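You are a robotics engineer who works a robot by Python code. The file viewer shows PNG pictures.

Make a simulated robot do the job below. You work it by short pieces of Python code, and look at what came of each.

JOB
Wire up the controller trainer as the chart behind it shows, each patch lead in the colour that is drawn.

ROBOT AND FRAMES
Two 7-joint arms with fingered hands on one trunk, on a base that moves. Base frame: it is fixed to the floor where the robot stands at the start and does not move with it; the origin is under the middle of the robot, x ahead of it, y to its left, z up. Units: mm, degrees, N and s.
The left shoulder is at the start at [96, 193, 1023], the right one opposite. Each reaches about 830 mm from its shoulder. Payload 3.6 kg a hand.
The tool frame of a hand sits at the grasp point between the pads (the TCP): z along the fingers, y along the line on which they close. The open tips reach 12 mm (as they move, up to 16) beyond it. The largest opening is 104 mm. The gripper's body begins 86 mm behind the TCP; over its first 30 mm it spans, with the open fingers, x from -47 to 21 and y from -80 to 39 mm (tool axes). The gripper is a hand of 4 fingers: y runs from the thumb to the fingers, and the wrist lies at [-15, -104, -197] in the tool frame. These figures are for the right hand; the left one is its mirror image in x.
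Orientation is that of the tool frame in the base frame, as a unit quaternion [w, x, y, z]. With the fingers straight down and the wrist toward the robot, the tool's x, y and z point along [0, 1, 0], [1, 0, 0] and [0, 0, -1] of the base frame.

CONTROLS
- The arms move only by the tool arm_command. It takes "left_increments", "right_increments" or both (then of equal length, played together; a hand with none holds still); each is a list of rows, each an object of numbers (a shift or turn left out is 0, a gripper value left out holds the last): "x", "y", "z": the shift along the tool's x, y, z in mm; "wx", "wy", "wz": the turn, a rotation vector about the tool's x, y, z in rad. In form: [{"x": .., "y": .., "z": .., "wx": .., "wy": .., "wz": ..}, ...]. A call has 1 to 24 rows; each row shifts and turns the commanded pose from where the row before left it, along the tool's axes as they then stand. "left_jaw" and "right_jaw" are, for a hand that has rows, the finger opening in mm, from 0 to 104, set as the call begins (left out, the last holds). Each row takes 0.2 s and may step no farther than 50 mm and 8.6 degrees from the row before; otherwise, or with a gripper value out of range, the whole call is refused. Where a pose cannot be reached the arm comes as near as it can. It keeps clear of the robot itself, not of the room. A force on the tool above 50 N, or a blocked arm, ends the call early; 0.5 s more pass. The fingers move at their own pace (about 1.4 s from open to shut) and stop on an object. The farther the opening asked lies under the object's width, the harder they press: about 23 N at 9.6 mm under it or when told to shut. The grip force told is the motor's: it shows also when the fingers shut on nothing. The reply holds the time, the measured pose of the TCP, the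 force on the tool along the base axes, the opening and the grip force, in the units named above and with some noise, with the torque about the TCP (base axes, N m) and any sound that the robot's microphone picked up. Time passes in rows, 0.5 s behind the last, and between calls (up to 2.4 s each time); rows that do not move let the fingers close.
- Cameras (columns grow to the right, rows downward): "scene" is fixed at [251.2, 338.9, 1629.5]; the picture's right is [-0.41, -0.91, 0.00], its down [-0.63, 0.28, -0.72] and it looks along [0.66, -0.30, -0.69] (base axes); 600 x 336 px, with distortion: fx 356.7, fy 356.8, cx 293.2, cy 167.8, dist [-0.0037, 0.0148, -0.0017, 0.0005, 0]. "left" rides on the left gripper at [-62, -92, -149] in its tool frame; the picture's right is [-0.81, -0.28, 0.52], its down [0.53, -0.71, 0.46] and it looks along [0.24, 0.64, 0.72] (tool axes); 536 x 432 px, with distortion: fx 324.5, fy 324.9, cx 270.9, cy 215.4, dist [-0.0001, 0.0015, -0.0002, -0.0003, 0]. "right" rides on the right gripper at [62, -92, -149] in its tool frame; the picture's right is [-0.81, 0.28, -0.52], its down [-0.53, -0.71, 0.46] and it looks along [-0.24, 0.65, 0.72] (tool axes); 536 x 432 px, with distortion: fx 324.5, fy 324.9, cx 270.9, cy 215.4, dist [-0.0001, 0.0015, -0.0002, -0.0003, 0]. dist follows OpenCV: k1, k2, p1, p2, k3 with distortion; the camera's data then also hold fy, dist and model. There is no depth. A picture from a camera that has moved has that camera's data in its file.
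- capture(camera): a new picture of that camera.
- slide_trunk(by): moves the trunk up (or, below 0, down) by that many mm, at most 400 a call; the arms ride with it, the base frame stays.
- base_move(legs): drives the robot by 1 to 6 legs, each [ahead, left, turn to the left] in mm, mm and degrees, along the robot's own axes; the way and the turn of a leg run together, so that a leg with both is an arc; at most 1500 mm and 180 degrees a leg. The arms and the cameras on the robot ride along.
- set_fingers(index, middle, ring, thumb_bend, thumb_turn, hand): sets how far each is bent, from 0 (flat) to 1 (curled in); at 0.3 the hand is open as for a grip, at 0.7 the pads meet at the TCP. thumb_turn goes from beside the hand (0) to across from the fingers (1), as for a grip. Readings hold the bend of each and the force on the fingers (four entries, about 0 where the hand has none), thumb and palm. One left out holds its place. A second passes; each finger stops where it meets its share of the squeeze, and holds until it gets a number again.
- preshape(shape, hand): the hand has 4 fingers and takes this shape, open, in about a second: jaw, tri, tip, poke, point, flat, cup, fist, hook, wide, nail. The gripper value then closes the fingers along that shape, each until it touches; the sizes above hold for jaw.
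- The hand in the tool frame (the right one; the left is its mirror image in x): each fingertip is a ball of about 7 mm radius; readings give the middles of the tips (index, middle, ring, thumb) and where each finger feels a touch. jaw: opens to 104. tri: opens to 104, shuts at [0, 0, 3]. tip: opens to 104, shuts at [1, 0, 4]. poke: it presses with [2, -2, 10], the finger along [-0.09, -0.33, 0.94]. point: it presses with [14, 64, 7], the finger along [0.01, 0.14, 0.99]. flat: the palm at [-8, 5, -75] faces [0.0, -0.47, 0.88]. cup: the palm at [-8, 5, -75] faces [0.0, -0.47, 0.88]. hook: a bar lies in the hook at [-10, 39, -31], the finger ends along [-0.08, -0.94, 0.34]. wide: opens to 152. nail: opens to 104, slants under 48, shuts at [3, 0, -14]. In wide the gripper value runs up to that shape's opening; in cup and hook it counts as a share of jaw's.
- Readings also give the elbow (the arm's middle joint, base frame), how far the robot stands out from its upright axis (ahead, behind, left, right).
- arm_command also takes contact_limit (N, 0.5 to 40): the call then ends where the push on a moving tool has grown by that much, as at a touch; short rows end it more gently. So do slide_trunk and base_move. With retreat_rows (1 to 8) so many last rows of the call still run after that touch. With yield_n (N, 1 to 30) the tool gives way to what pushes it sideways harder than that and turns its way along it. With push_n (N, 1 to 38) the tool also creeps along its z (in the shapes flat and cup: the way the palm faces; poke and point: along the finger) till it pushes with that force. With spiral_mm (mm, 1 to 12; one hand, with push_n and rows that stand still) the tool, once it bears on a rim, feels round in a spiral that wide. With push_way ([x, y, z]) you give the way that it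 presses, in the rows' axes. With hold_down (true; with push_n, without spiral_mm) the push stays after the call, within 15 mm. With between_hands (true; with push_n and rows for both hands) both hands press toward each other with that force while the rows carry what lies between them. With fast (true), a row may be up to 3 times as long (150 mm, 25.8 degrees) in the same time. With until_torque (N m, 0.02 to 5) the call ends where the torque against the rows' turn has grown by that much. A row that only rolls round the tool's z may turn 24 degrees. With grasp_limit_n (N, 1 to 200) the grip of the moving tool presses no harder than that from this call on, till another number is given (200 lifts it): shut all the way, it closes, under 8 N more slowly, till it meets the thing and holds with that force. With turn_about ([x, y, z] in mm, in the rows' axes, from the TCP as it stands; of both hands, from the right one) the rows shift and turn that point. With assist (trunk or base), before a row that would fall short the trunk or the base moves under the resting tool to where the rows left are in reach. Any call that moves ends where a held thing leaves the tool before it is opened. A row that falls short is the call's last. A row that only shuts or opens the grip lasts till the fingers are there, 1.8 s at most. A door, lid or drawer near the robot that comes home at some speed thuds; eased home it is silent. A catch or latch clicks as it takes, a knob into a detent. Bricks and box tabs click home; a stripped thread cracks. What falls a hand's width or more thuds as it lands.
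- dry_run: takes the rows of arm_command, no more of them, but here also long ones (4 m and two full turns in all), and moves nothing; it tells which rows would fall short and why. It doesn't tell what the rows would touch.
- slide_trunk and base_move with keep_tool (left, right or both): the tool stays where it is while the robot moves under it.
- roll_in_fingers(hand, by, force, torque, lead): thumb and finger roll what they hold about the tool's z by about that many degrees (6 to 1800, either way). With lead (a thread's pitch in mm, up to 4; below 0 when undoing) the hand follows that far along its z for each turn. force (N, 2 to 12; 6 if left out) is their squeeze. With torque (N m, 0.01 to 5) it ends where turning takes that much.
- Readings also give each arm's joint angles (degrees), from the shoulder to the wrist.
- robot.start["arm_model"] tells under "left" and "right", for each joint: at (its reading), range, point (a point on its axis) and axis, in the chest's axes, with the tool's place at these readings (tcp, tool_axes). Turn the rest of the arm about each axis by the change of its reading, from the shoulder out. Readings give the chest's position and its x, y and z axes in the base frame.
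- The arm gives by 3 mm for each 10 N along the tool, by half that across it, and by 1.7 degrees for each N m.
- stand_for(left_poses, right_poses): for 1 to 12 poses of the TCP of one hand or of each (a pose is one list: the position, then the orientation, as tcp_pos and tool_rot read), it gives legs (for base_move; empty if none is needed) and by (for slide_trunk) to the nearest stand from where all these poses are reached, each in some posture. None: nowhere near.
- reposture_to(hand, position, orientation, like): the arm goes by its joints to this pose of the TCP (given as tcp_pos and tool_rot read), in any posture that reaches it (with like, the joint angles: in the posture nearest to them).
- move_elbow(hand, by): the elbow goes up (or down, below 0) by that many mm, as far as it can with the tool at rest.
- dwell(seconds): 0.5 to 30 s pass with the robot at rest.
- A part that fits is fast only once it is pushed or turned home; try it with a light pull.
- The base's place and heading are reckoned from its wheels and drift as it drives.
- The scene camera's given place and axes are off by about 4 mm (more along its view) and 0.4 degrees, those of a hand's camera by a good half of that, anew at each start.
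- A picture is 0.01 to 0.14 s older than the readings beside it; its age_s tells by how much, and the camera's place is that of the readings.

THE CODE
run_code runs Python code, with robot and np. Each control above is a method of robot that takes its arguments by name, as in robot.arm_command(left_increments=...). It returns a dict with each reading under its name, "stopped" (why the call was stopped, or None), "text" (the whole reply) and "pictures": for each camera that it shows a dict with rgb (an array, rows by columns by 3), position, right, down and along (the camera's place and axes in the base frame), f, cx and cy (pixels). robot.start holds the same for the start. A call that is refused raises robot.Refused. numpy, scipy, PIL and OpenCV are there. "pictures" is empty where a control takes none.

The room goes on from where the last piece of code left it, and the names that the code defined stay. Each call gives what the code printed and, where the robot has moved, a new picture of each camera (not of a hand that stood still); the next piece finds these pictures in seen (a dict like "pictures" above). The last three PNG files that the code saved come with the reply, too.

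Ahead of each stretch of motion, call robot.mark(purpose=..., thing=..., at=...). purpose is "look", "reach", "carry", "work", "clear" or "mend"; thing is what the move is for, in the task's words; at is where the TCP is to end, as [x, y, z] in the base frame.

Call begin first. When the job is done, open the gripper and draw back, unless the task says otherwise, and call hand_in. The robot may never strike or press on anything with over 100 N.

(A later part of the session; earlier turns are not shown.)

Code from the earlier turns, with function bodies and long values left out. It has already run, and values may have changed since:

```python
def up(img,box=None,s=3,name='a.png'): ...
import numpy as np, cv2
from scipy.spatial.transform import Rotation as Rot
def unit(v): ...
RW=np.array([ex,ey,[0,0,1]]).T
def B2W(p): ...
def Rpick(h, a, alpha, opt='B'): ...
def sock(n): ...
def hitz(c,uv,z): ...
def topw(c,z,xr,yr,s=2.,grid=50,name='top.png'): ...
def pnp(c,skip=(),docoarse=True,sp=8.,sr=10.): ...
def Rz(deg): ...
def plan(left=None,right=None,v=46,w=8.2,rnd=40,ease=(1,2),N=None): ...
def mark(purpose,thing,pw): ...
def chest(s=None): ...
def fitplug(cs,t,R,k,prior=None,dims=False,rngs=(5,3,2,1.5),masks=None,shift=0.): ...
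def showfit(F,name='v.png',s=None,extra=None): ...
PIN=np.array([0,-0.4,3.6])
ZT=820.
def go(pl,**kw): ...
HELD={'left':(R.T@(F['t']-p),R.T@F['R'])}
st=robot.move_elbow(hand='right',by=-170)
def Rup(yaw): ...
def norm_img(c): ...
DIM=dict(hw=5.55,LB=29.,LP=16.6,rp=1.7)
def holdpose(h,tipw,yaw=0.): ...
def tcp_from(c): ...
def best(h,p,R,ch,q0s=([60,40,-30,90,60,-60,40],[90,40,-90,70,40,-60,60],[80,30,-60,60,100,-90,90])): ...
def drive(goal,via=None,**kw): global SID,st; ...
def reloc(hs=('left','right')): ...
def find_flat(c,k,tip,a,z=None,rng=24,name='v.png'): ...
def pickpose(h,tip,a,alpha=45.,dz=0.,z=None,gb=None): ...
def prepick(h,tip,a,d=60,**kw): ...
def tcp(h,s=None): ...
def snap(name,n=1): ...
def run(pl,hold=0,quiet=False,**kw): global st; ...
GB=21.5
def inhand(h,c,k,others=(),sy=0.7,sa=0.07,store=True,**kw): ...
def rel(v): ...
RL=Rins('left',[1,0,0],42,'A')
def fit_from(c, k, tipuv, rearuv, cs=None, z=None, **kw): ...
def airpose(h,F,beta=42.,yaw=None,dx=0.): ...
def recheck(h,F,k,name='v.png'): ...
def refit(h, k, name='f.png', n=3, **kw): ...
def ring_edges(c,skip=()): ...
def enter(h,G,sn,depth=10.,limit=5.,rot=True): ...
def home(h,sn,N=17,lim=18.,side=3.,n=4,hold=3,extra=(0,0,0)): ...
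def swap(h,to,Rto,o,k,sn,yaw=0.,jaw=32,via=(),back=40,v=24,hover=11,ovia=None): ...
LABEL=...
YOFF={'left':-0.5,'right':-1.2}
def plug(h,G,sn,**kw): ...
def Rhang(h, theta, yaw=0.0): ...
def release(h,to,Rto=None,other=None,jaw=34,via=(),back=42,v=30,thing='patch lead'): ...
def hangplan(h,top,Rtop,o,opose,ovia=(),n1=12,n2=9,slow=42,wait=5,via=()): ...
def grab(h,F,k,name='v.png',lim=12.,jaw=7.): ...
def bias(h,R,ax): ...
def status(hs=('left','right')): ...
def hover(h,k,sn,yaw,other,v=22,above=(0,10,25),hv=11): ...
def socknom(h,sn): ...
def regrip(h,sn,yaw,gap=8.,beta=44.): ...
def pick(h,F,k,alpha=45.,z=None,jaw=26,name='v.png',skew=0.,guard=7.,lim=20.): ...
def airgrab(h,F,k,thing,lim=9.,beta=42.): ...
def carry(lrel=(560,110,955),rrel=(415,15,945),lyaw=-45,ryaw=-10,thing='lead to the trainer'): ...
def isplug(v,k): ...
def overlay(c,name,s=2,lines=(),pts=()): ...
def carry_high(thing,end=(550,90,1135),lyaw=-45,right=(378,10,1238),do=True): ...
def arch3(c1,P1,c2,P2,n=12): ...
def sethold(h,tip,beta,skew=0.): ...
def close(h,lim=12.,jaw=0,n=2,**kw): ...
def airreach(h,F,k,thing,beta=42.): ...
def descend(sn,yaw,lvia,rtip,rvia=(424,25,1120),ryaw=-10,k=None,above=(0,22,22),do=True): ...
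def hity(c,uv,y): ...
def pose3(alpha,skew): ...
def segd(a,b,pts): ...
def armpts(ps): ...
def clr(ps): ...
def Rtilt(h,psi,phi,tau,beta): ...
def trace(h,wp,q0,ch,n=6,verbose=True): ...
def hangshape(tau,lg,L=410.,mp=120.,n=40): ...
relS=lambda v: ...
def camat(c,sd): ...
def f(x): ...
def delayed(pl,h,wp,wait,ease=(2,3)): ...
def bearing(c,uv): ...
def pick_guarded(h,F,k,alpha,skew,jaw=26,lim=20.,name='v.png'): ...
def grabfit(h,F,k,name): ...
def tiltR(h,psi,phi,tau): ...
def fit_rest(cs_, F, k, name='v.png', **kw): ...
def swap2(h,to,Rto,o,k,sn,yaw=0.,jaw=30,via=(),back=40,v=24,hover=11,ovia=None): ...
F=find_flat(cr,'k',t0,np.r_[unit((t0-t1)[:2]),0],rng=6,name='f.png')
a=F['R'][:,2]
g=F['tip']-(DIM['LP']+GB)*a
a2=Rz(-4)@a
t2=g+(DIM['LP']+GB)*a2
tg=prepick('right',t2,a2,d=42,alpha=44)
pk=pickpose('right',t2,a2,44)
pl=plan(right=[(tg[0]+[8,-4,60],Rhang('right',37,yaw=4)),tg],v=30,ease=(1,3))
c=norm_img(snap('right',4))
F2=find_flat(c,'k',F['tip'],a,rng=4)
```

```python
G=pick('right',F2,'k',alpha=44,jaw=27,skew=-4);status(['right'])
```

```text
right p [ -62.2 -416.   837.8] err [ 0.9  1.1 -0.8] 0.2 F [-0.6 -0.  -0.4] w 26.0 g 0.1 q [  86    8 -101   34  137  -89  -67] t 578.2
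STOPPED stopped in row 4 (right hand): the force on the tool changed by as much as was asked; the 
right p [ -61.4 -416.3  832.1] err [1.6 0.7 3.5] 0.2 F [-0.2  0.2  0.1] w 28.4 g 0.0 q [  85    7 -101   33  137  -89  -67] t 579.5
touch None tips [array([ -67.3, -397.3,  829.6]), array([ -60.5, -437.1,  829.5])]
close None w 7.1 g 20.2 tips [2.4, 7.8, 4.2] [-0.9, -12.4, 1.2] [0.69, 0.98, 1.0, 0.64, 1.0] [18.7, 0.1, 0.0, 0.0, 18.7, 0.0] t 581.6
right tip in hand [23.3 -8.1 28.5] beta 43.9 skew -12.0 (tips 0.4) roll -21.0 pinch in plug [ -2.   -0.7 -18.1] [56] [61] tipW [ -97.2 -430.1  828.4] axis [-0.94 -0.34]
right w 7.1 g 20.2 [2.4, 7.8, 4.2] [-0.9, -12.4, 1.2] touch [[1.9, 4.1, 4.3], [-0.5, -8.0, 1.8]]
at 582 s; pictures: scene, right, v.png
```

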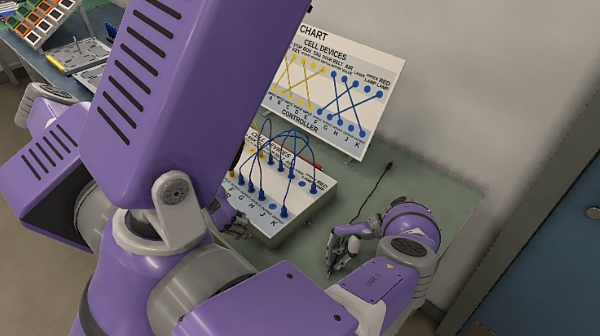

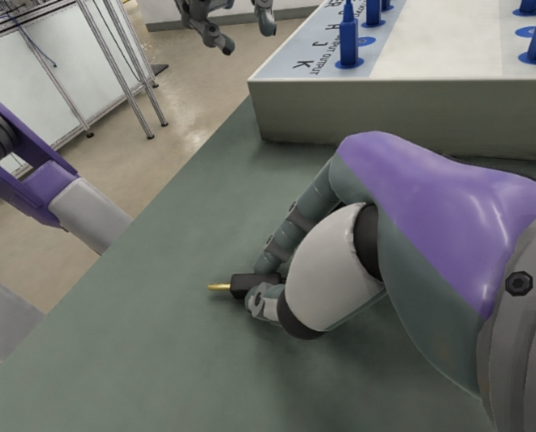

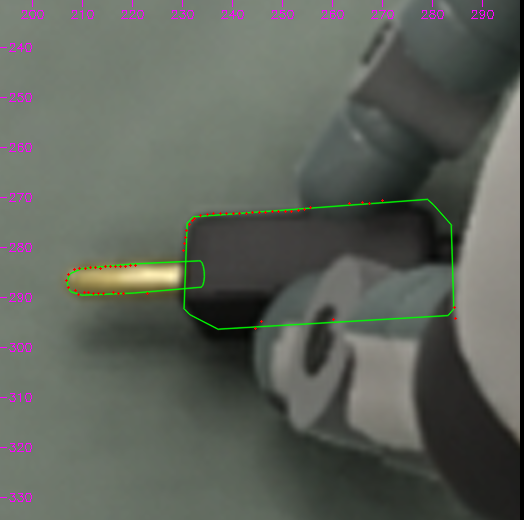

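```python
close('right',10.5,n=1);status(['right'])
def inhand_k(h,c,k,others=(),roll0=True,**kw):
    p,R=tcp_from(c);t0,R0=HELD[h]
    tips=np.array(st[h+'_fingertips']);m=p+R@(tips[0]+tips[3])/2;n=R@unit(tips[0]-tips[3])
    def prior(t,Rp):
        d=Rp.T@(m-t);return np.array([(d[1]*np.sign(Rp[:,1]@n)-YOFF[h])/0.7,d[0]/4,(Rp[:,0]@n)/0.03,(Rp[:,2]@n)/0.07])
    F=fitplug([c]+list(others),p+R@t0,R@R0,k,prior=prior,**kw)
    F['th']=R.T@(F['t']-p);F['Rh']=R.T@F['R'];F['pinch']=F['R'].T@(m-F['t']);F['pinch'][1]*=np.sign(F['R'][:,1]@n);ax=F['Rh'][:,2];F['pinch'][0]*=np.sign(F['R'][:,0]@R[:,2])
    print(h,'tip in hand',(F['th']+ax*DIM['LP']).round(1),'beta %.1f skew %.1f roll %.1f'%(np.degrees(np.arctan2(abs(ax[0]),ax[2])),np.degrees(np.arcsin(ax[1])),np.degrees(np.arcsin(F['Rh'][1,0]))),'pinch',F['pinch'].round(1),F['n'],F['nall'],'tipW',F['tip'].round(1))
    return F
sethold('right',[23.3,-6,29.5],44,-9);c=norm_img(snap('right',4));G=inhand_k('right',c,'k',rngs=(4,3,2,1.5));showfit(G,'v.png');HELD['right']=(G['th'],G['Rh'])
```

```text
close None w 7.4 g 11.6 tips [3.0, 7.4, 3.8] [2.1, -13.0, 1.5] [0.69, 1.0, 1.0, 0.64, 1.0] [12.5, 0.0, 0.0, 0.1, 12.5, 0.0] t 582.3
right w 7.4 g 11.6 [3.0, 7.4, 3.8] [2.1, -13.0, 1.5] touch [[2.5, 3.4, 4.4], [2.4, -7.7, 3.2]]
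right tip in hand [27.1 -7.1 23. ] beta 55.1 skew -9.1 roll 3.9 pinch [ -2.6  -0.9 -15.5] [64] [68] tipW [ -96.2 -429.   834.9]
at 582 s; pictures: scene, v.png
```

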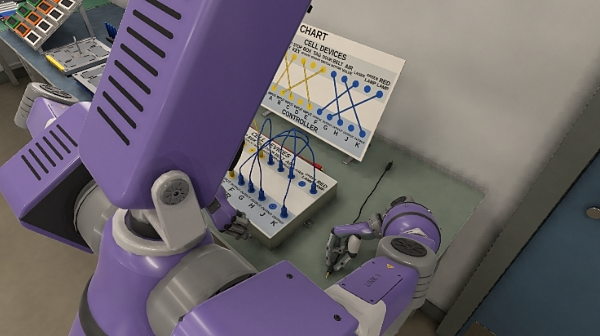

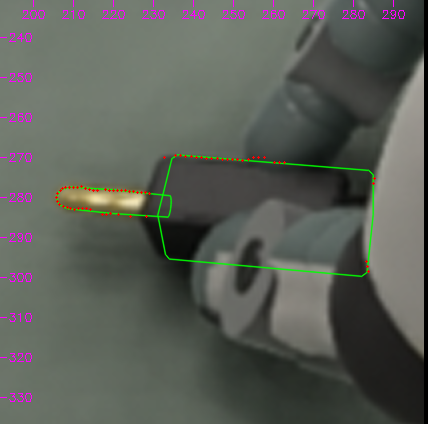

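```python
def handmask(h):
    m=np.zeros((432,536),bool)
    if h=='right': m[284:,237:]=1;m[:,272:]=1
    else: m[284:,:303]=1;m[:,:268]=1
    return m
for uv in[(231,280),(229,288),(226,290),(225,274),(234,294),(232,299),(245,275),(245,266),(262,266),(262,274)]: print(uv,c['rgb'][uv[1],uv[0]].round(),end='; ')
print()
_isplug0=isplug
def isplug(v,k):
    if k=='k': return (v.max(-1)<90)&(v[...,1]<v[...,0]+2.5)
    return _isplug0(v,k)
sethold('right',[24.5,-3,31],43,-3);G=inhand_k('right',c,'k',rngs=(4,3,2,1.5),masks=[handmask('right')]);showfit(G,'v.png')
```

```text
(231, 280) [67 66 64]; (229, 288) [19 20 17]; (226, 290) [68 73 65]; (225, 274) [ 98 106  95]; (234, 294) [12 13 11]; (232, 299) [47 52 46]; (245, 275) [72 70 68]; (245, 266) [ 98 106  96]; (262, 266) [74 80 77]; (262, 274) [51 52 51]; 
right tip in hand [25.5 -3.6 30.1] beta 44.5 skew -2.7 roll 2.8 pinch [ -2.8  -1.  -19.1] [71] [77] tipW [-100.4 -426.   828.7]
at 582 s; pictures: v.png
```

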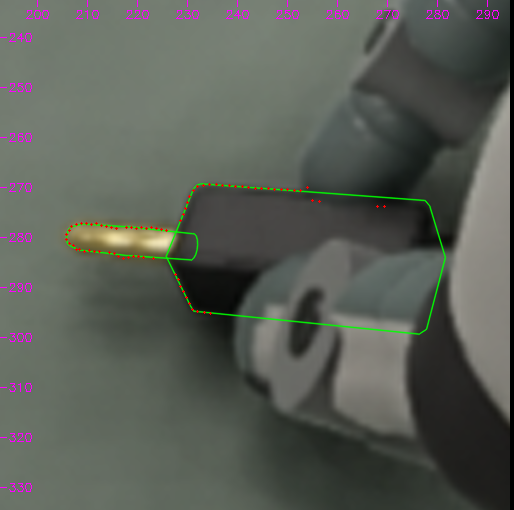

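```python
HELD['right']=(G['th'],G['Rh']);_inhand0=inhand
def inhand(h,c,k,others=(),**kw):
    if k=='k' and 'masks' not in kw: kw['masks']=[handmask(h)]+[None]*len(others)
    return _inhand0(h,c,k,others=others,**kw)
top=np.array([-112,-428,1251.5]);mark('carry','black patch lead',top)
pl=hangplan('right',top,Rpick('right',[-1,0,0],45,'A'),'left',(np.array([-92,-385,872.]),RL),ovia=[(np.array([-160,-330,898.]),Rz(-12)@RL)],n1=13)
go(pl,left_jaw=48);status()
```

```text
max row cost 0.84
left p [ -92.8 -385.8  871.9] err [-0.8 -0.8 -0.1] 0.1 F [-0.3  0.4  1.3] w 45.4 g 0.1 q [ 32  38 -54 130  14 -51 -35] t 587.1
right p [-114.9 -427.4 1252.5] err [-2.9  0.6  1. ] 0.3 F [-0.2  0.8 -0.6] w 7.9 g 10.3 q [118  34 -76  87 149 -91 -10] t 587.1
left w 45.4 g 0.1 [0.2, 30.7, 3.8] [-0.2, -31.8, 3.2] touch None
right w 7.9 g 10.3 [1.2, 7.6, 4.1] [0.4, -13.4, 2.2] touch [[1.6, 3.6, 4.3], [0.6, -8.1, 2.9]]
at 587 s; pictures: scene, right, left
```

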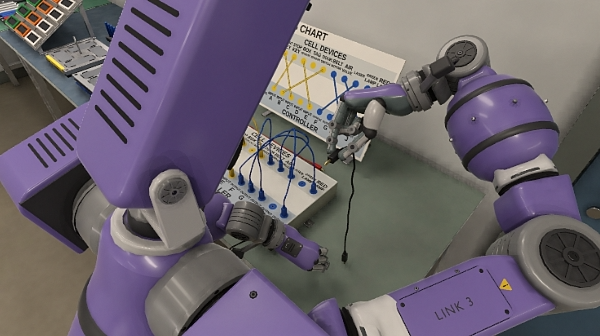

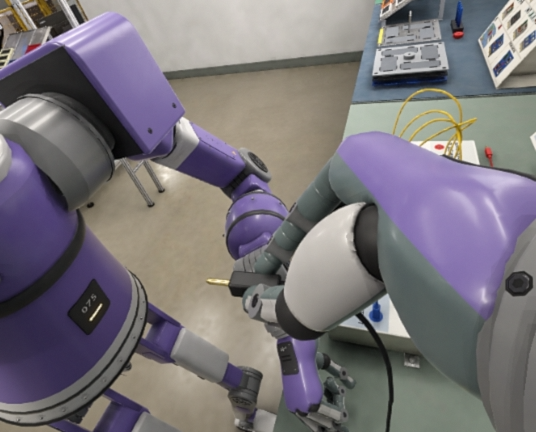

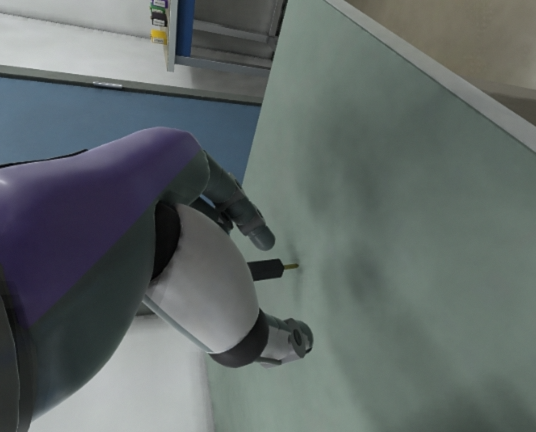

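```python
cl=norm_img(snap('left',3));cs=snap('scene',3)
for uv in[(265,269),(275,272),(262,264),(265,255),(245,275),(290,266)]: print(uv,cl['rgb'][uv[1],uv[0]].round(),end='; ')
print()
def isplug(v,k):
    if k=='k': return (v.max(-1)<95)&(v[...,1]<v[...,0]+KT)
    return _isplug0(v,k)
KT=4.5
mk=np.zeros((432,536),bool);mk[:,:253]=1
F=fit_from(cl,'k',np.array([298.7,265.5]),np.array([244.,272.]),cs=cs,masks=[mk])
```

```text
(265, 269) [21 23 23]; (275, 272) [25 28 28]; (262, 264) [23 26 25]; (265, 255) [124 138 129]; (245, 275) [88 92 88]; (290, 266) [58 60 30]; 
tip [ -46.7 -424.8  820.3] axis [-0.02 -0.04] yaw -12 [35] [35] 33.2
tip [ -37.4 -431.   820.4] axis [-0.06 -0.01] yaw 9 [55] [55] 49.7
tip [ -36.3 -431.8  820.5] axis [-0.01 -0.04] yaw 11 [54] [54] 48.1
at 587 s; pictures: v.png
```

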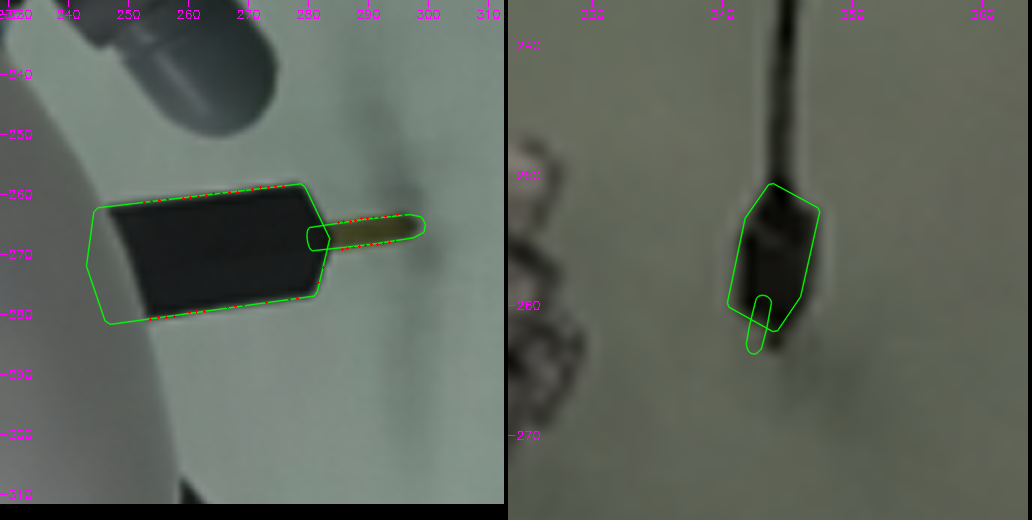

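```python
def isplug(v,k):
    if k=='k': return (v.max(-1)<48)|((v.max(-1)<95)&(v[...,1]<v[...,0]+2.5))
    return _isplug0(v,k)
mk=np.zeros((432,536),bool);mk[:,:255]=1
F=fitplug([cl],F['t'],F['R'],'k',prior=lambda t,R:np.r_[((t+DIM['LP']*R[:,2])[2]-820.3)/0.7,R[:2,2]/0.2],masks=[mk],rngs=(3,2,1.5))
print(F['tip'].round(1),F['R'][:2,2].round(2),np.degrees(np.arctan2(F['R'][1,0],F['R'][0,0])),F['n'],F['nall'])
RM=[None,mk]
def recheck(h,F,k,name='v.png'):
    c=norm_img(snap(h,3));tip=F['tip']
    G=fitplug([c,F['cs'][0]],F['t'],F['R'],k,prior=lambda t,R:np.r_[(t+DIM['LP']*R[:,2]-tip)/[3,3,1.5],(R[:2,2]-F['R'][:2,2])/0.15],shift=0.7,masks=RM,rngs=(7,5,3,2,1.5))
    G['yaw']=np.degrees(np.arctan2(G['R'][1,0],G['R'][0,0]));p,R=tcp(h);G['d']=G['t']-GB*G['R'][:,2]-(p+R@PIN)
    print('tip',G['tip'].round(1),'axis',G['R'][:2,2].round(2),'yaw %.0f'%G['yaw'],G['n'],G['nall'],'want-have',G['d'].round(1));showfit(G,name);return G
assert np.linalg.norm(F['tip'][:2]-[-37,-431])<4
G=airreach('left',F,'k','black patch lead')
```

```text
[ -35.6 -432.2  820.3] [ 0.01 -0.05] 9.588385815361804 [70] [70]
left p [ -38.  -431.7  858.8] err [ 1.4 -1.6 -2.2] 0.6 F [ 0.8 -0.7 -0.2] w 42.3 g 0.1 q [ 34  22 -53 117   5 -54 -30] t 589.0
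tip [ -34.9 -432.2  820.6] axis [ 0.04 -0.08] yaw 9 [110, 72] [111, 72] want-have [-0.   0.6  0.2]
off [-0.9 -1.6 -0.3]
at 591 s; pictures: scene, left, r.png
```

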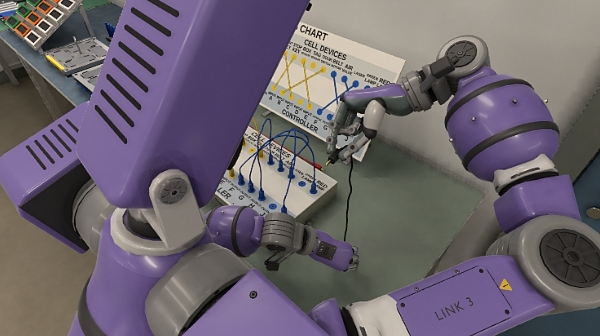

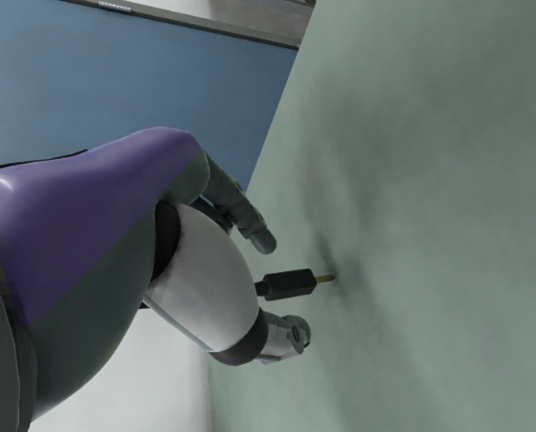

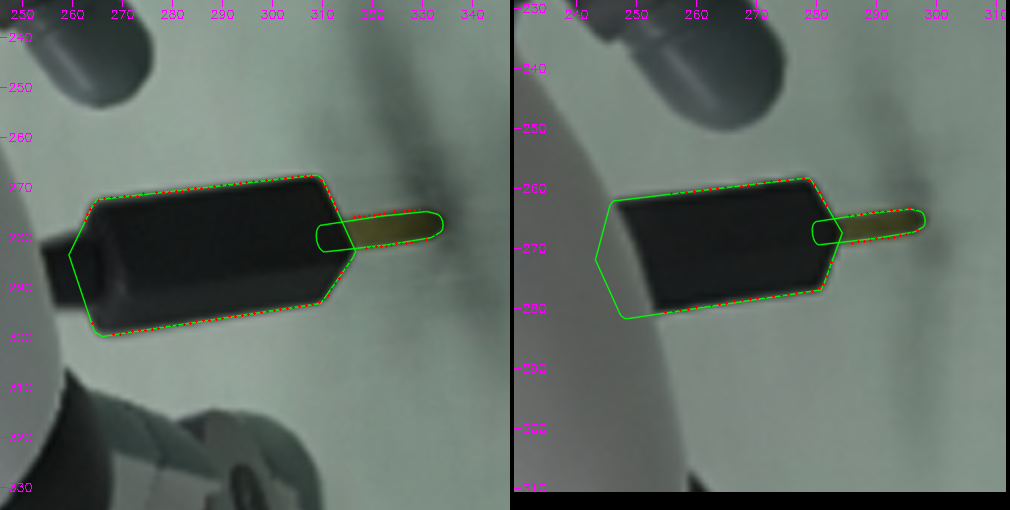

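```python
G=grab('left',G,'k',lim=9,jaw=0);status()
if st['left_grasp_force']>6 and abs(G['pinch'][0])<3.5:
    print(carry_high('black lead to the trainer',do=False))
```

```text
close None w 7.8 g 9.5 tips [-1.7, 8.6, 4.4] [0.0, -12.1, 2.5] [0.67, 0.97, 0.99, 0.67, 1.0] [8.5, 0.0, 0.1, 0.0, 8.6, 0.0] t 596.4
left tip in hand [-24.3  -3.2  31.3] beta 41.9 skew -2.6 (tips 4.5) roll 3.2 pinch in plug [ -1.2  -0.1 -19.8] [77] [83] tipW [ -36.2 -428.5  821.4] axis [ 0. -0.]
left w 7.8 g 9.5 [-1.7, 8.6, 4.4] [0.0, -12.1, 2.5] touch [[-0.9, 5.0, 3.5], [-0.2, -6.9, 2.2]]
right w 7.8 g 10.6 [1.2, 7.6, 4.1] [0.6, -13.8, 3.4] touch [[0.8, 3.8, 3.8], [0.8, -8.7, 3.0]]
N 17 [  82.6 -301.  1174.6]
True
at 597 s; pictures: scene, left, v.png
```

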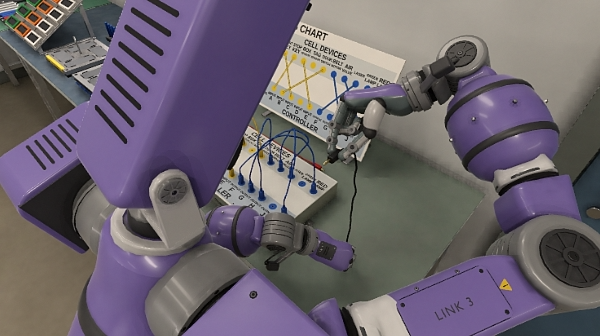

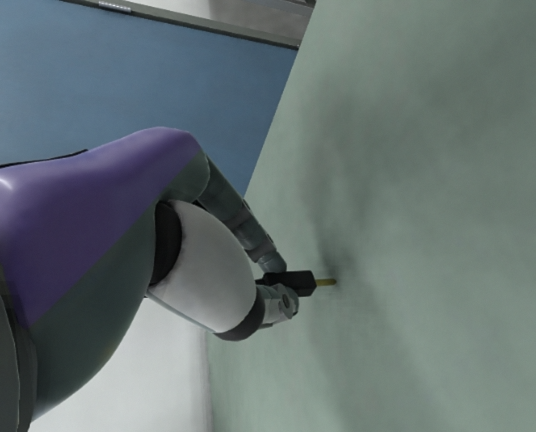

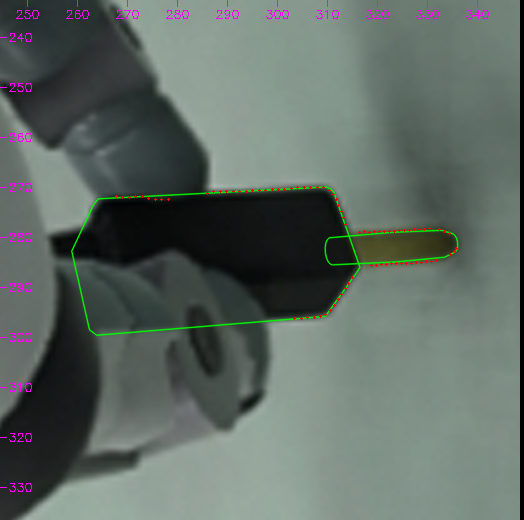

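```python
ok=carry_high('black lead to the trainer');print(ok,B2W(np.array(st['left_elbow'])).round(),LABEL['T1'],LABEL['B1'])
assert ok
for h in('left','right'): G=inhand(h,norm_img(snap(h,3)),'k',rngs=(4,3,2,1.5));showfit(G,h[0]+'.png')
assert tcp('left')[0][2]>1165
mark('carry','black lead to socket '+LABEL['T1'],holdpose('left',sock('T1')+[0,0,11],yaw=-45)[0])
drive([-526,195,0]);reloc();status();print(tcp('left')[0].round(),tcp('right')[0].round())
```

```text
N 17 [  82.6 -301.  1174.6]
left p [  83.7 -302.3 1172.5] err [ 1.1 -1.3 -2.1] 0.4 F [-0.2 -0.   0.3] w 7.8 g 9.4 q [  91   32  -35   78  109  -94 -103] t 600.6
right p [ -86.8 -381.  1236.3] err [-0.4  0.7 -1.7] 0.3 F [-0.3  0.5  0.1] w 7.1 g 11.0 q [136  42 -78 135  82 -62   2] t 600.6
left w 7.8 g 9.4 [-1.7, 8.6, 4.4] [0.0, -12.1, 2.5] touch [[-1.3, 5.6, 3.8], [-0.3, -6.9, 2.8]]
right w 7.1 g 11.0 [1.2, 7.6, 4.1] [0.4, -14.0, 2.4] touch [[1.6, 3.1, 4.5], [0.2, -8.8, 3.6]]
True [-153.  -48. 1171.] SUPPLY MINUS MINUS
left tip in hand [-25.7  -4.   29.7] beta 45.5 skew -4.0 (tips 3.0) roll 5.8 pinch in plug [ -1.3  -0.2 -19.6] [60] [76] tipW [  86.2 -299.4 1135.5] axis [-0.03  0.06]
right tip in hand [25.  -4.6 29.1] beta 47.2 skew -4.1 (tips 0.5) roll -3.6 pinch in plug [ -2.6  -0.9 -18.7] [76] [76] tipW [ -87.4 -387.7 1198.3] axis [-0.13 -0.07]
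drive None [-519.9  205.4   -0.8] t 606.5 []
left (7, array([ 0.3, -7.9,  0.3,  1. ,  2.2, -1.3]), np.float64(0.19))
right (4, array([-0.9, -8.9,  0.3,  2.8,  0.1,  0.8]), np.float64(0.06))
{18: array([1024.22,  127.57,  -73.16])} chi [1.2, 1.0]
base [-520.6  198.    -0.8]
left w 7.7 g 9.0 [-1.7, 8.6, 4.4] [0.0, -12.1, 2.5] touch [[-0.9, 5.2, 3.9], [0.3, -6.9, 2.5]]
right w 7.1 g 10.6 [1.2, 7.6, 4.1] [0.4, -14.0, 2.4] touch [[0.2, 4.1, 3.8], [1.1, -8.1, 3.2]]
[  26.  288. 1174.] [-146.  207. 1237.]
at 607 s; pictures: scene, right, left, l.png, r.png
```

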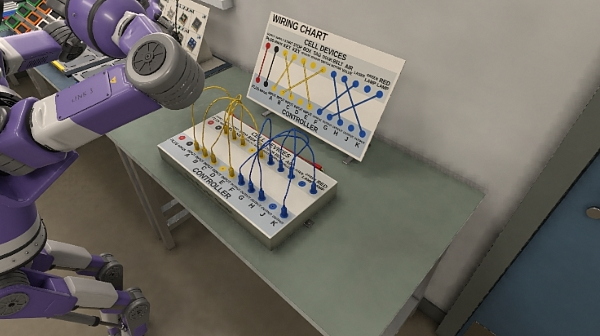

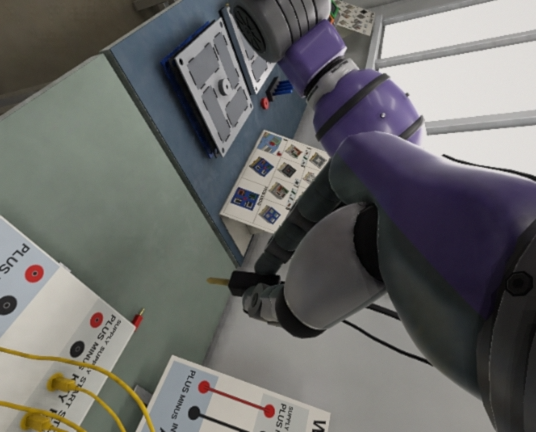

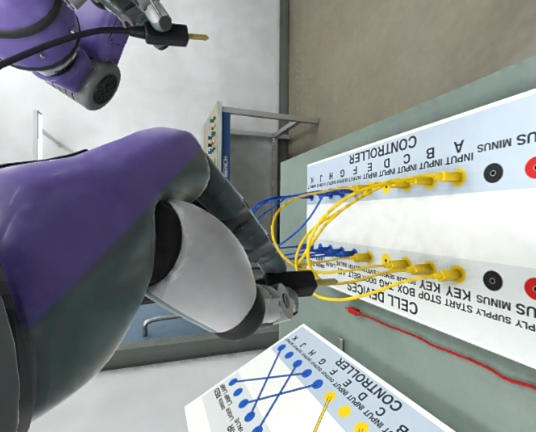

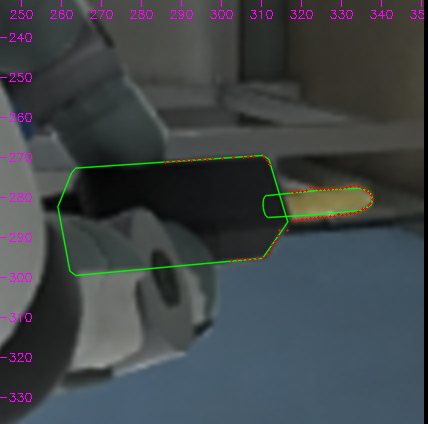

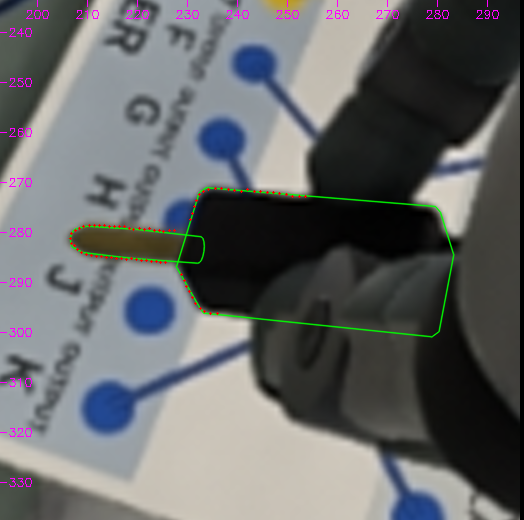

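```python
G=descend('T1',-52,[(38,292,1095),(50,275,990)],(-100,208,945),rvia=(426,20,1120))
```

```text
left tip in hand [-25.4  -4.   30.6] beta 44.4 skew -3.7 (tips 3.3) roll 2.3 pinch in plug [ -1.5  -0.  -20. ] [76] [86] tipW [  29.1  288.  1134. ] axis [-0.01  0.04]
right tip in hand [25.3 -3.7 29.2] beta 46.7 skew -2.4 (tips 2.2) roll -2.6 pinch in plug [ -2.2  -0.9 -19. ] [67] [67] tipW [-146.3  203.  1198.7] axis [-0.12 -0.05]
N 14
left p [ 55.7 196.6 931.1] err [-1.1 -3.1  0.3] 0.3 F [ 0.1 -0.2 -0.8] w 7.7 g 9.0 q [  76   16  -42   52   99  -83 -137] t 610.0
right p [-104.3  211.8  981.5] err [-0.8  1.  -2. ] 0.3 F [ 0.5 -0.   0. ] w 7.1 g 10.4 q [  96   37 -103  137    8  -66   23] t 610.0
left w 7.7 g 9.0 [-1.7, 8.6, 4.4] [0.0, -12.1, 2.5] touch [[-1.4, 4.9, 3.5], [0.2, -6.9, 3.2]]
right w 7.1 g 10.4 [2.0, 7.2, 3.8] [0.4, -12.8, 2.3] touch [[2.3, 3.8, 4.4], [0.7, -7.4, 2.5]]
left tip in hand [-24.6  -2.7  33.2] beta 44.0 skew -3.4 (tips 3.6) roll 0.9 pinch in plug [ -3.6  -1.3 -21.2] [67, 52] [67, 56] tipW [ 60.1 194.5 890.9] axis [-0.   -0.01]
  rings 5 own ring seen True rms 0.14 socket shift [-0.1 -1.7  1.2] tip-socket [ 0.18 -1.8   9.67] tilt 0.3
at 610 s; pictures: scene, right, left, v.png
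```

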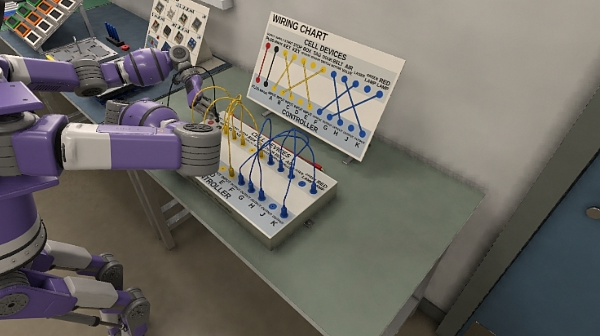

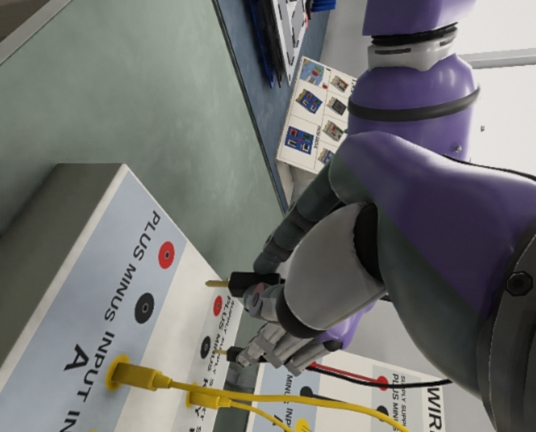

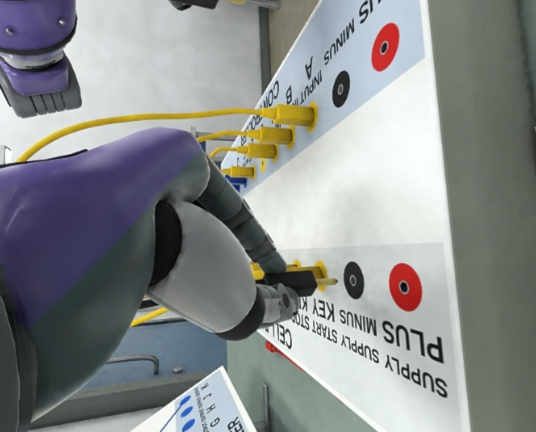

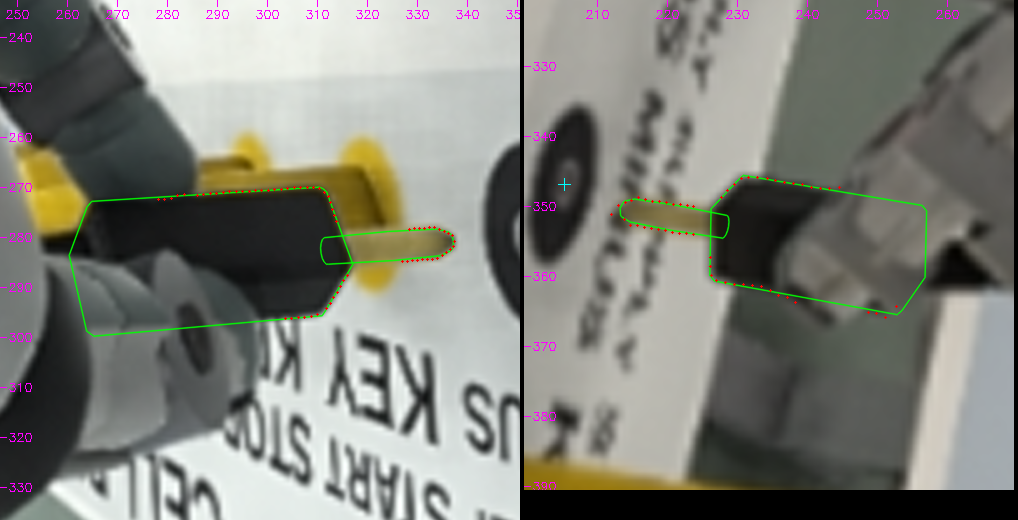

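```python
HELD['left']=(G['th'],G['Rh']);p,R=tcp('left');hd=unit(np.r_[R[:2,2],0])
ok=plug('left',G,'T1',extra=0.7*hd);print(ok);status()
```

```text
tip now [-0.1 -0.4 -8.8] F [-0.1  0.8  3. ] w 7.7 8.9 [-1.7, 8.6, 4.4] [0.5, -12.2, 3.5] t 611.4
None ['heard: snap']
moved [  1.4  -1.4 -11. ] turn 0.4 F [-3.6  1.6 15.6] T [-0.05  0.08 -0.04] w 6.5 18.0 [-2.6, 9.9, 4.1] [0.8, -9.7, 2.0] t 613.2
True
left w 6.5 g 18.0 [-2.6, 9.9, 4.1] [0.8, -9.7, 2.0] touch [[-2.5, 6.1, 3.9], [0.9, -5.2, 1.8]]
right w 7.6 g 10.5 [2.0, 7.2, 3.8] [0.8, -12.7, 1.8] touch [[1.6, 3.8, 3.9], [1.1, -8.1, 2.4]]
at 613 s; pictures: scene, left, v.png
```

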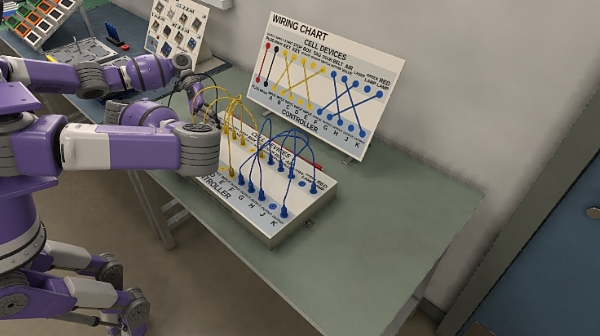

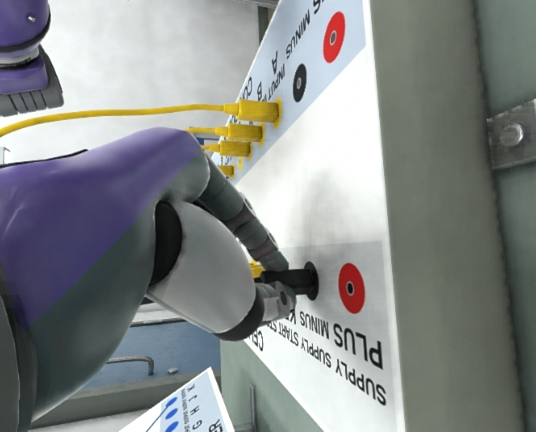

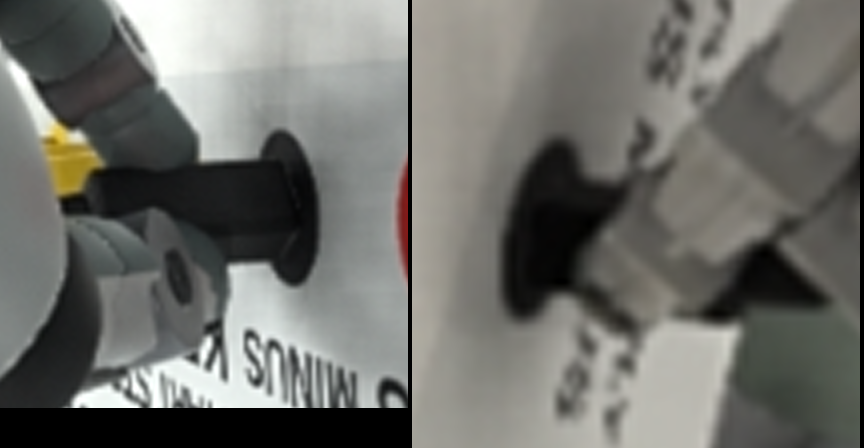

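```python
Gr=inhand('right',norm_img(snap('right',3)),'k',store=False,rngs=(4,3,2,1.5));showfit(Gr,'g.png')
assert abs(Gr['th']-HELD['right'][0]).max()<4
HELD['right']=(Gr['th'],Gr['Rh'])
G=swap2('left',[70,315,945],Rz(-45)@RL,'right','k','B1',yaw=0,ovia=lambda tg:[(tg[0]+[-28,4,42],tg[1]),(tg[0]+[-3,0,22],tg[1])]);status()
```

```text
right tip in hand [26.4 -5.9 27.9] beta 48.3 skew -6.4 (tips 0.0) roll -1.0 pinch in plug [ -2.1  -0.7 -18.8] [79] [80] tipW [-103.7  206.4  944.2] axis [-0.04 -0.06]
left p [ 70.4 312.7 943.6] err [ 0.4 -2.3 -1.4] 0.8 F [ 0.6 -1.1 -0.4] w 29.3 g 0.1 q [  74   27  -38   58   97  -86 -134] t 615.9
right p [-63.1 201.  929. ] err [ 0.1  1.3 -0.7] 0.3 F [ 1.4 -0.5  0.4] w 7.6 g 10.1 q [  90   44 -105  123   -2  -37   20] t 615.9
right tip in hand [26.4 -3.4 30.5] beta 47.1 skew -2.4 (tips 1.4) roll 14.2 pinch in plug [ -3.2  -2.  -20.1] [74, 50] [76, 61] tipW [-58.2 199.3 891.1] axis [0.02 0.06]
  rings 3 own ring seen True rms 0.15 socket shift [-0.1 -1.4  0.3] tip-socket [ 1.88  2.61 10.8 ] tilt 3.7
left w 29.3 g 0.1 [-0.7, 21.8, 3.9] [-0.2, -23.5, 2.8] touch None
right w 7.6 g 10.1 [2.0, 7.2, 3.8] [1.9, -13.2, 1.9] touch [[1.9, 3.5, 3.4], [2.6, -8.3, 3.1]]
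at 616 s; pictures: scene, right, left, g.png, v.png
```

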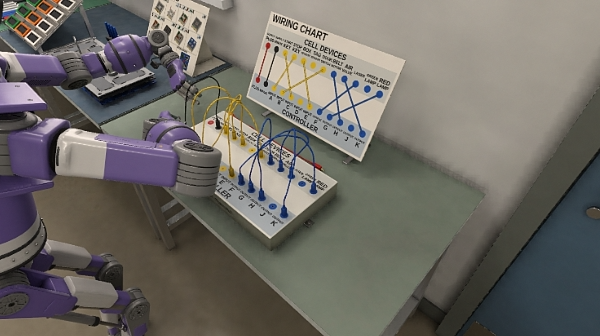

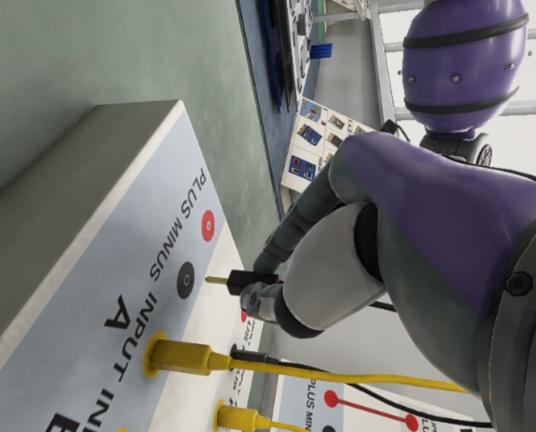

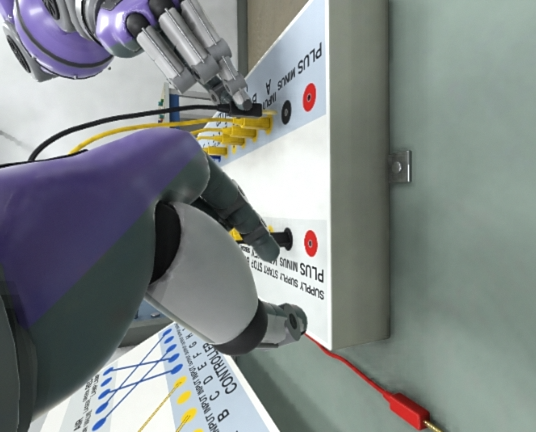

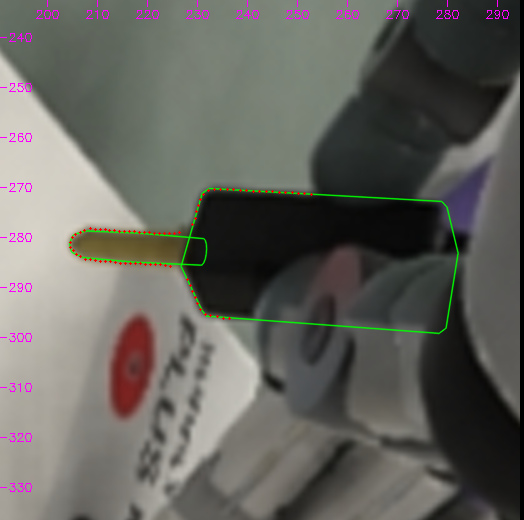

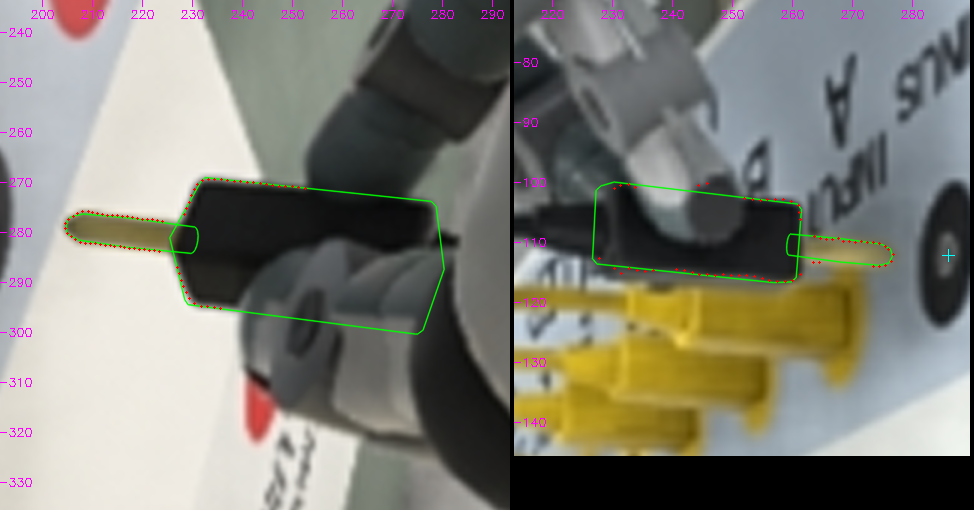

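```python
def enter(h,G,sn,depth=10.,limit=5.,rot=True):
    p,R=tcp(h);tip=G['tip'];s=G['s'];ax=G['R'][:,2]
    v=np.cross(ax,[0,0,-1.]);Rc=Rot.from_rotvec(v).as_matrix() if rot else np.eye(3)
    f=lambda z:(s+[0,0,z]+Rc@(p-tip),Rc@R)
    h0=tip[2]-s[2];pl=plan(**{h:[f(min(5,h0)),f(-depth)]},v=4,w=2.5,ease=(0,0),rnd=0)
    run(pl,contact_limit=limit,quiet=True);c=norm_img(snap(h,2));cP=pnp(c,skip=(sn,),docoarse=False,sp=1.0,sr=2.5);p2,R2=tcp(h);t2=p2+R2@R.T@(tip-p)
    s2=s if cP is None else c['pos']+c['R']@cP['R'].T@(sock(sn)-cP['pos'])
    print('tip now',(t2-s2).round(1),'rings',None if cP is None else len(cP['E']),'F',(RW.T@np.array(st[h+'_ft_force'])).round(1),'w',st[h+'_gripper_width'],st[h+'_grasp_force'],'t',st['time'])
    d=t2-s2
    if cP is None or len(cP['E'])<3: d[:2]*=0.5
    return d
HELD['right']=(G['th'],G['Rh']);p,R=tcp('right');hd=unit(np.r_[R[:2,2],0])
ok=plug('right',G,'B1',extra=0.5*hd);print(ok);status()
```

```text
STOPPED stopped in row 6 (right hand): the force on the tool changed by as much as was asked; the 
tip now [ 0.7  0.8 -5.8] rings None F [-1.3 -1.   1.4] w 8.2 10.4 t 617.8
False
left w 29.3 g 0.1 [-0.7, 21.8, 3.9] [-0.2, -23.5, 2.8] touch None
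right w 8.2 g 10.4 [2.0, 7.2, 3.8] [0.5, -12.3, 1.8] touch [[2.4, 4.2, 4.2], [1.0, -8.2, 2.5]]
at 618 s; pictures: scene, right, v.png
```

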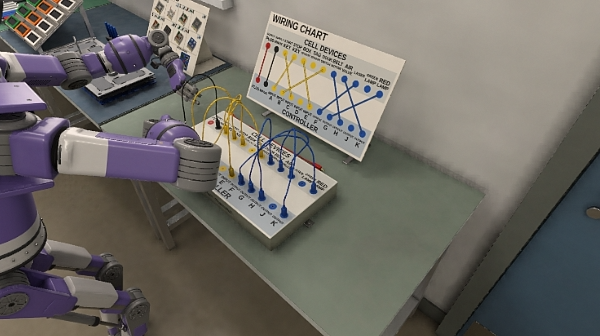

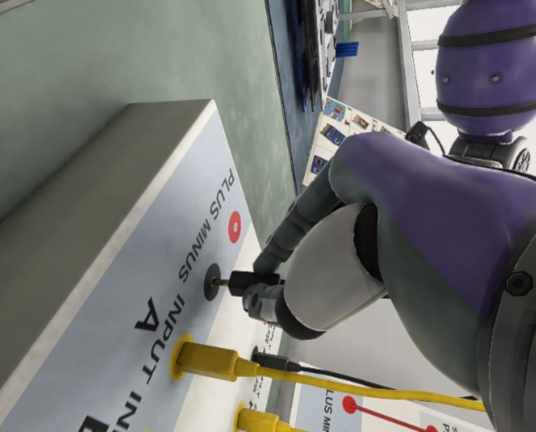

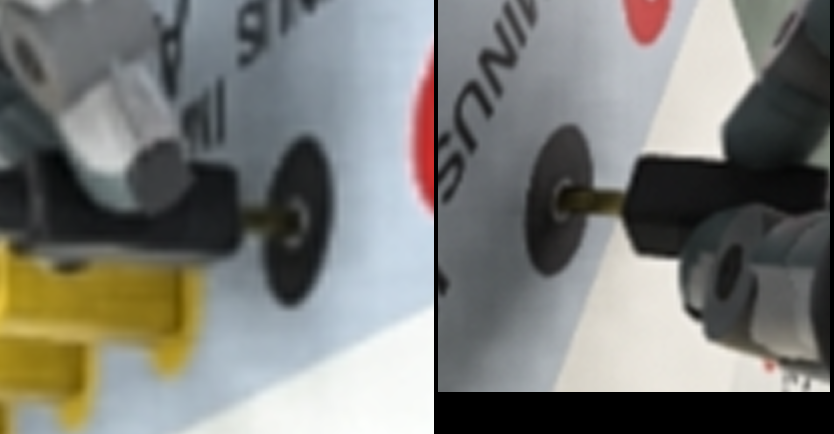

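```python
ok=home('right','B1',extra=(-0.3,-0.3,0),hold=4);print(ok);status()
```

```text
None ['heard: snap']
moved [ -1.2  -0.4 -13.2] turn 0.5 F [-3.2  0.  11.4] T [ 0.04 -0.02 -0.03] w 6.3 17.6 [1.3, 7.9, 3.9] [-0.1, -11.1, 2.1] t 619.7
True
left w 29.3 g 0.0 [-0.7, 21.8, 3.9] [-0.2, -23.5, 2.8] touch None
right w 6.3 g 17.6 [1.3, 7.9, 3.9] [-0.1, -11.1, 2.1] touch [[0.2, 3.7, 4.1], [-0.3, -8.0, 3.2]]
at 620 s; pictures: scene, right, v.png
```

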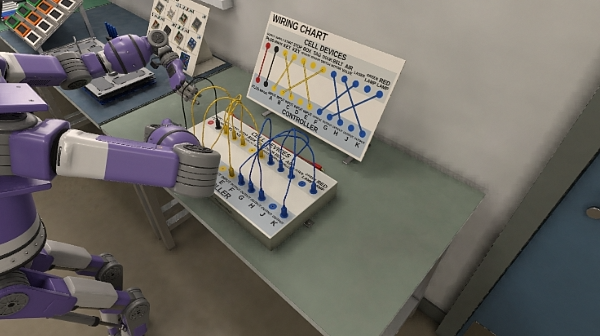

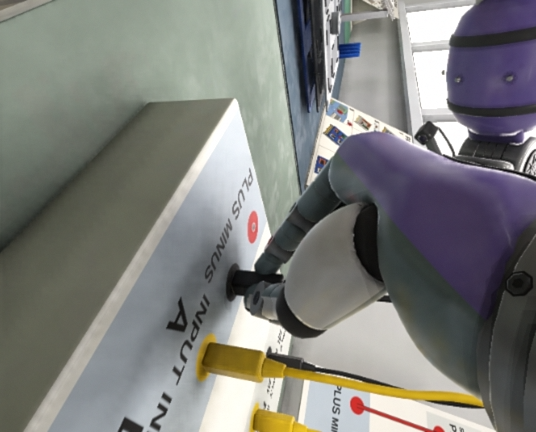

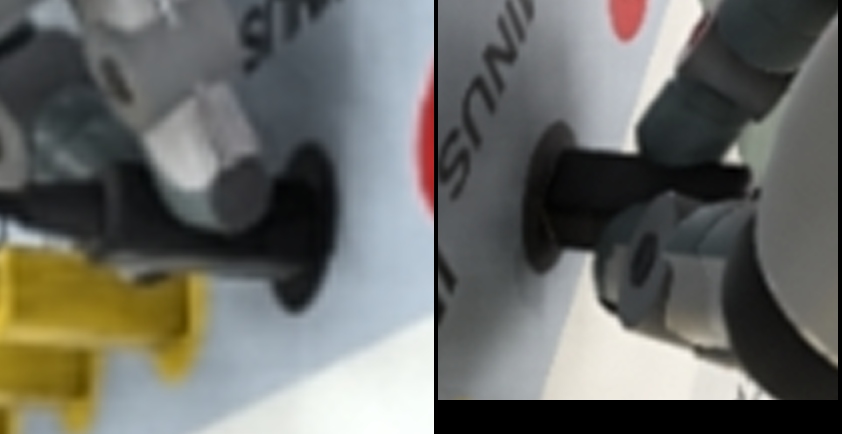

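```python
cl=norm_img(snap('left',4));K='r'
t1=hitz(cl,np.array([392.,398.]),825.5);t2=hitz(cl,np.array([426.,422.]),825.5);print(t1,t2);a=np.r_[unit((t2-t1)[:2]),0]
FR=find_flat(cl,'r',t2+a*DIM['LP'],a,rng=8,name='v.png')
print([hitz(cl,np.array(u,float),822).round().tolist() for u in[(380,390),(350,365),(330,353),(308,336)]])
cs=snap('scene',3);topw(cs,ZT+3,(100,300),(-260,400),s=1.6,grid=50,name='a.png')
```

```text
[183.05 273.2  825.5 ] [182.49 306.26 825.5 ]
score 0.95 tip [182.4 323.2 825.7] dir 91.7 [58] [58]
[[187.0, 255.0, 822.0], [183.0, 213.0, 822.0], [186.0, 178.0, 822.0], [185.0, 129.0, 822.0]]
at 620 s; pictures: v.png, a.png
```

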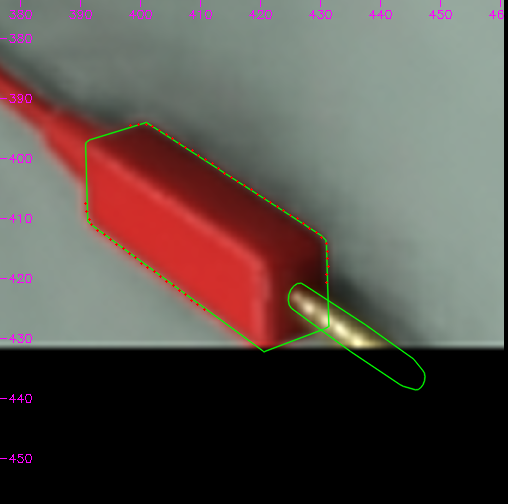

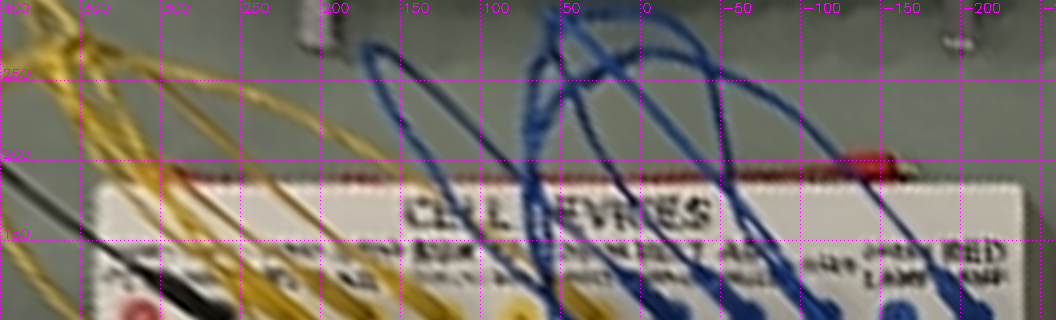

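```python
s0=dict(cs);s0['rgb']=robot.start['pictures']['scene']['rgb'].astype('f4') if cs['rgb'].dtype!='u1' else robot.start['pictures']['scene']['rgb']
topw(s0,ZT,(-400,500),(250,1150),s=1.0,grid=100,name='a.png')
cr=norm_img(snap('right',2));cl=norm_img(snap('left',2))
up(cs['rgb'],(150,60,290,190),s=6,name='b.png')
print(B2W(np.array(st['right_elbow'])).round())
```

```text
[-250. -182. 1139.]
at 620 s; pictures: a.png, b.png
```

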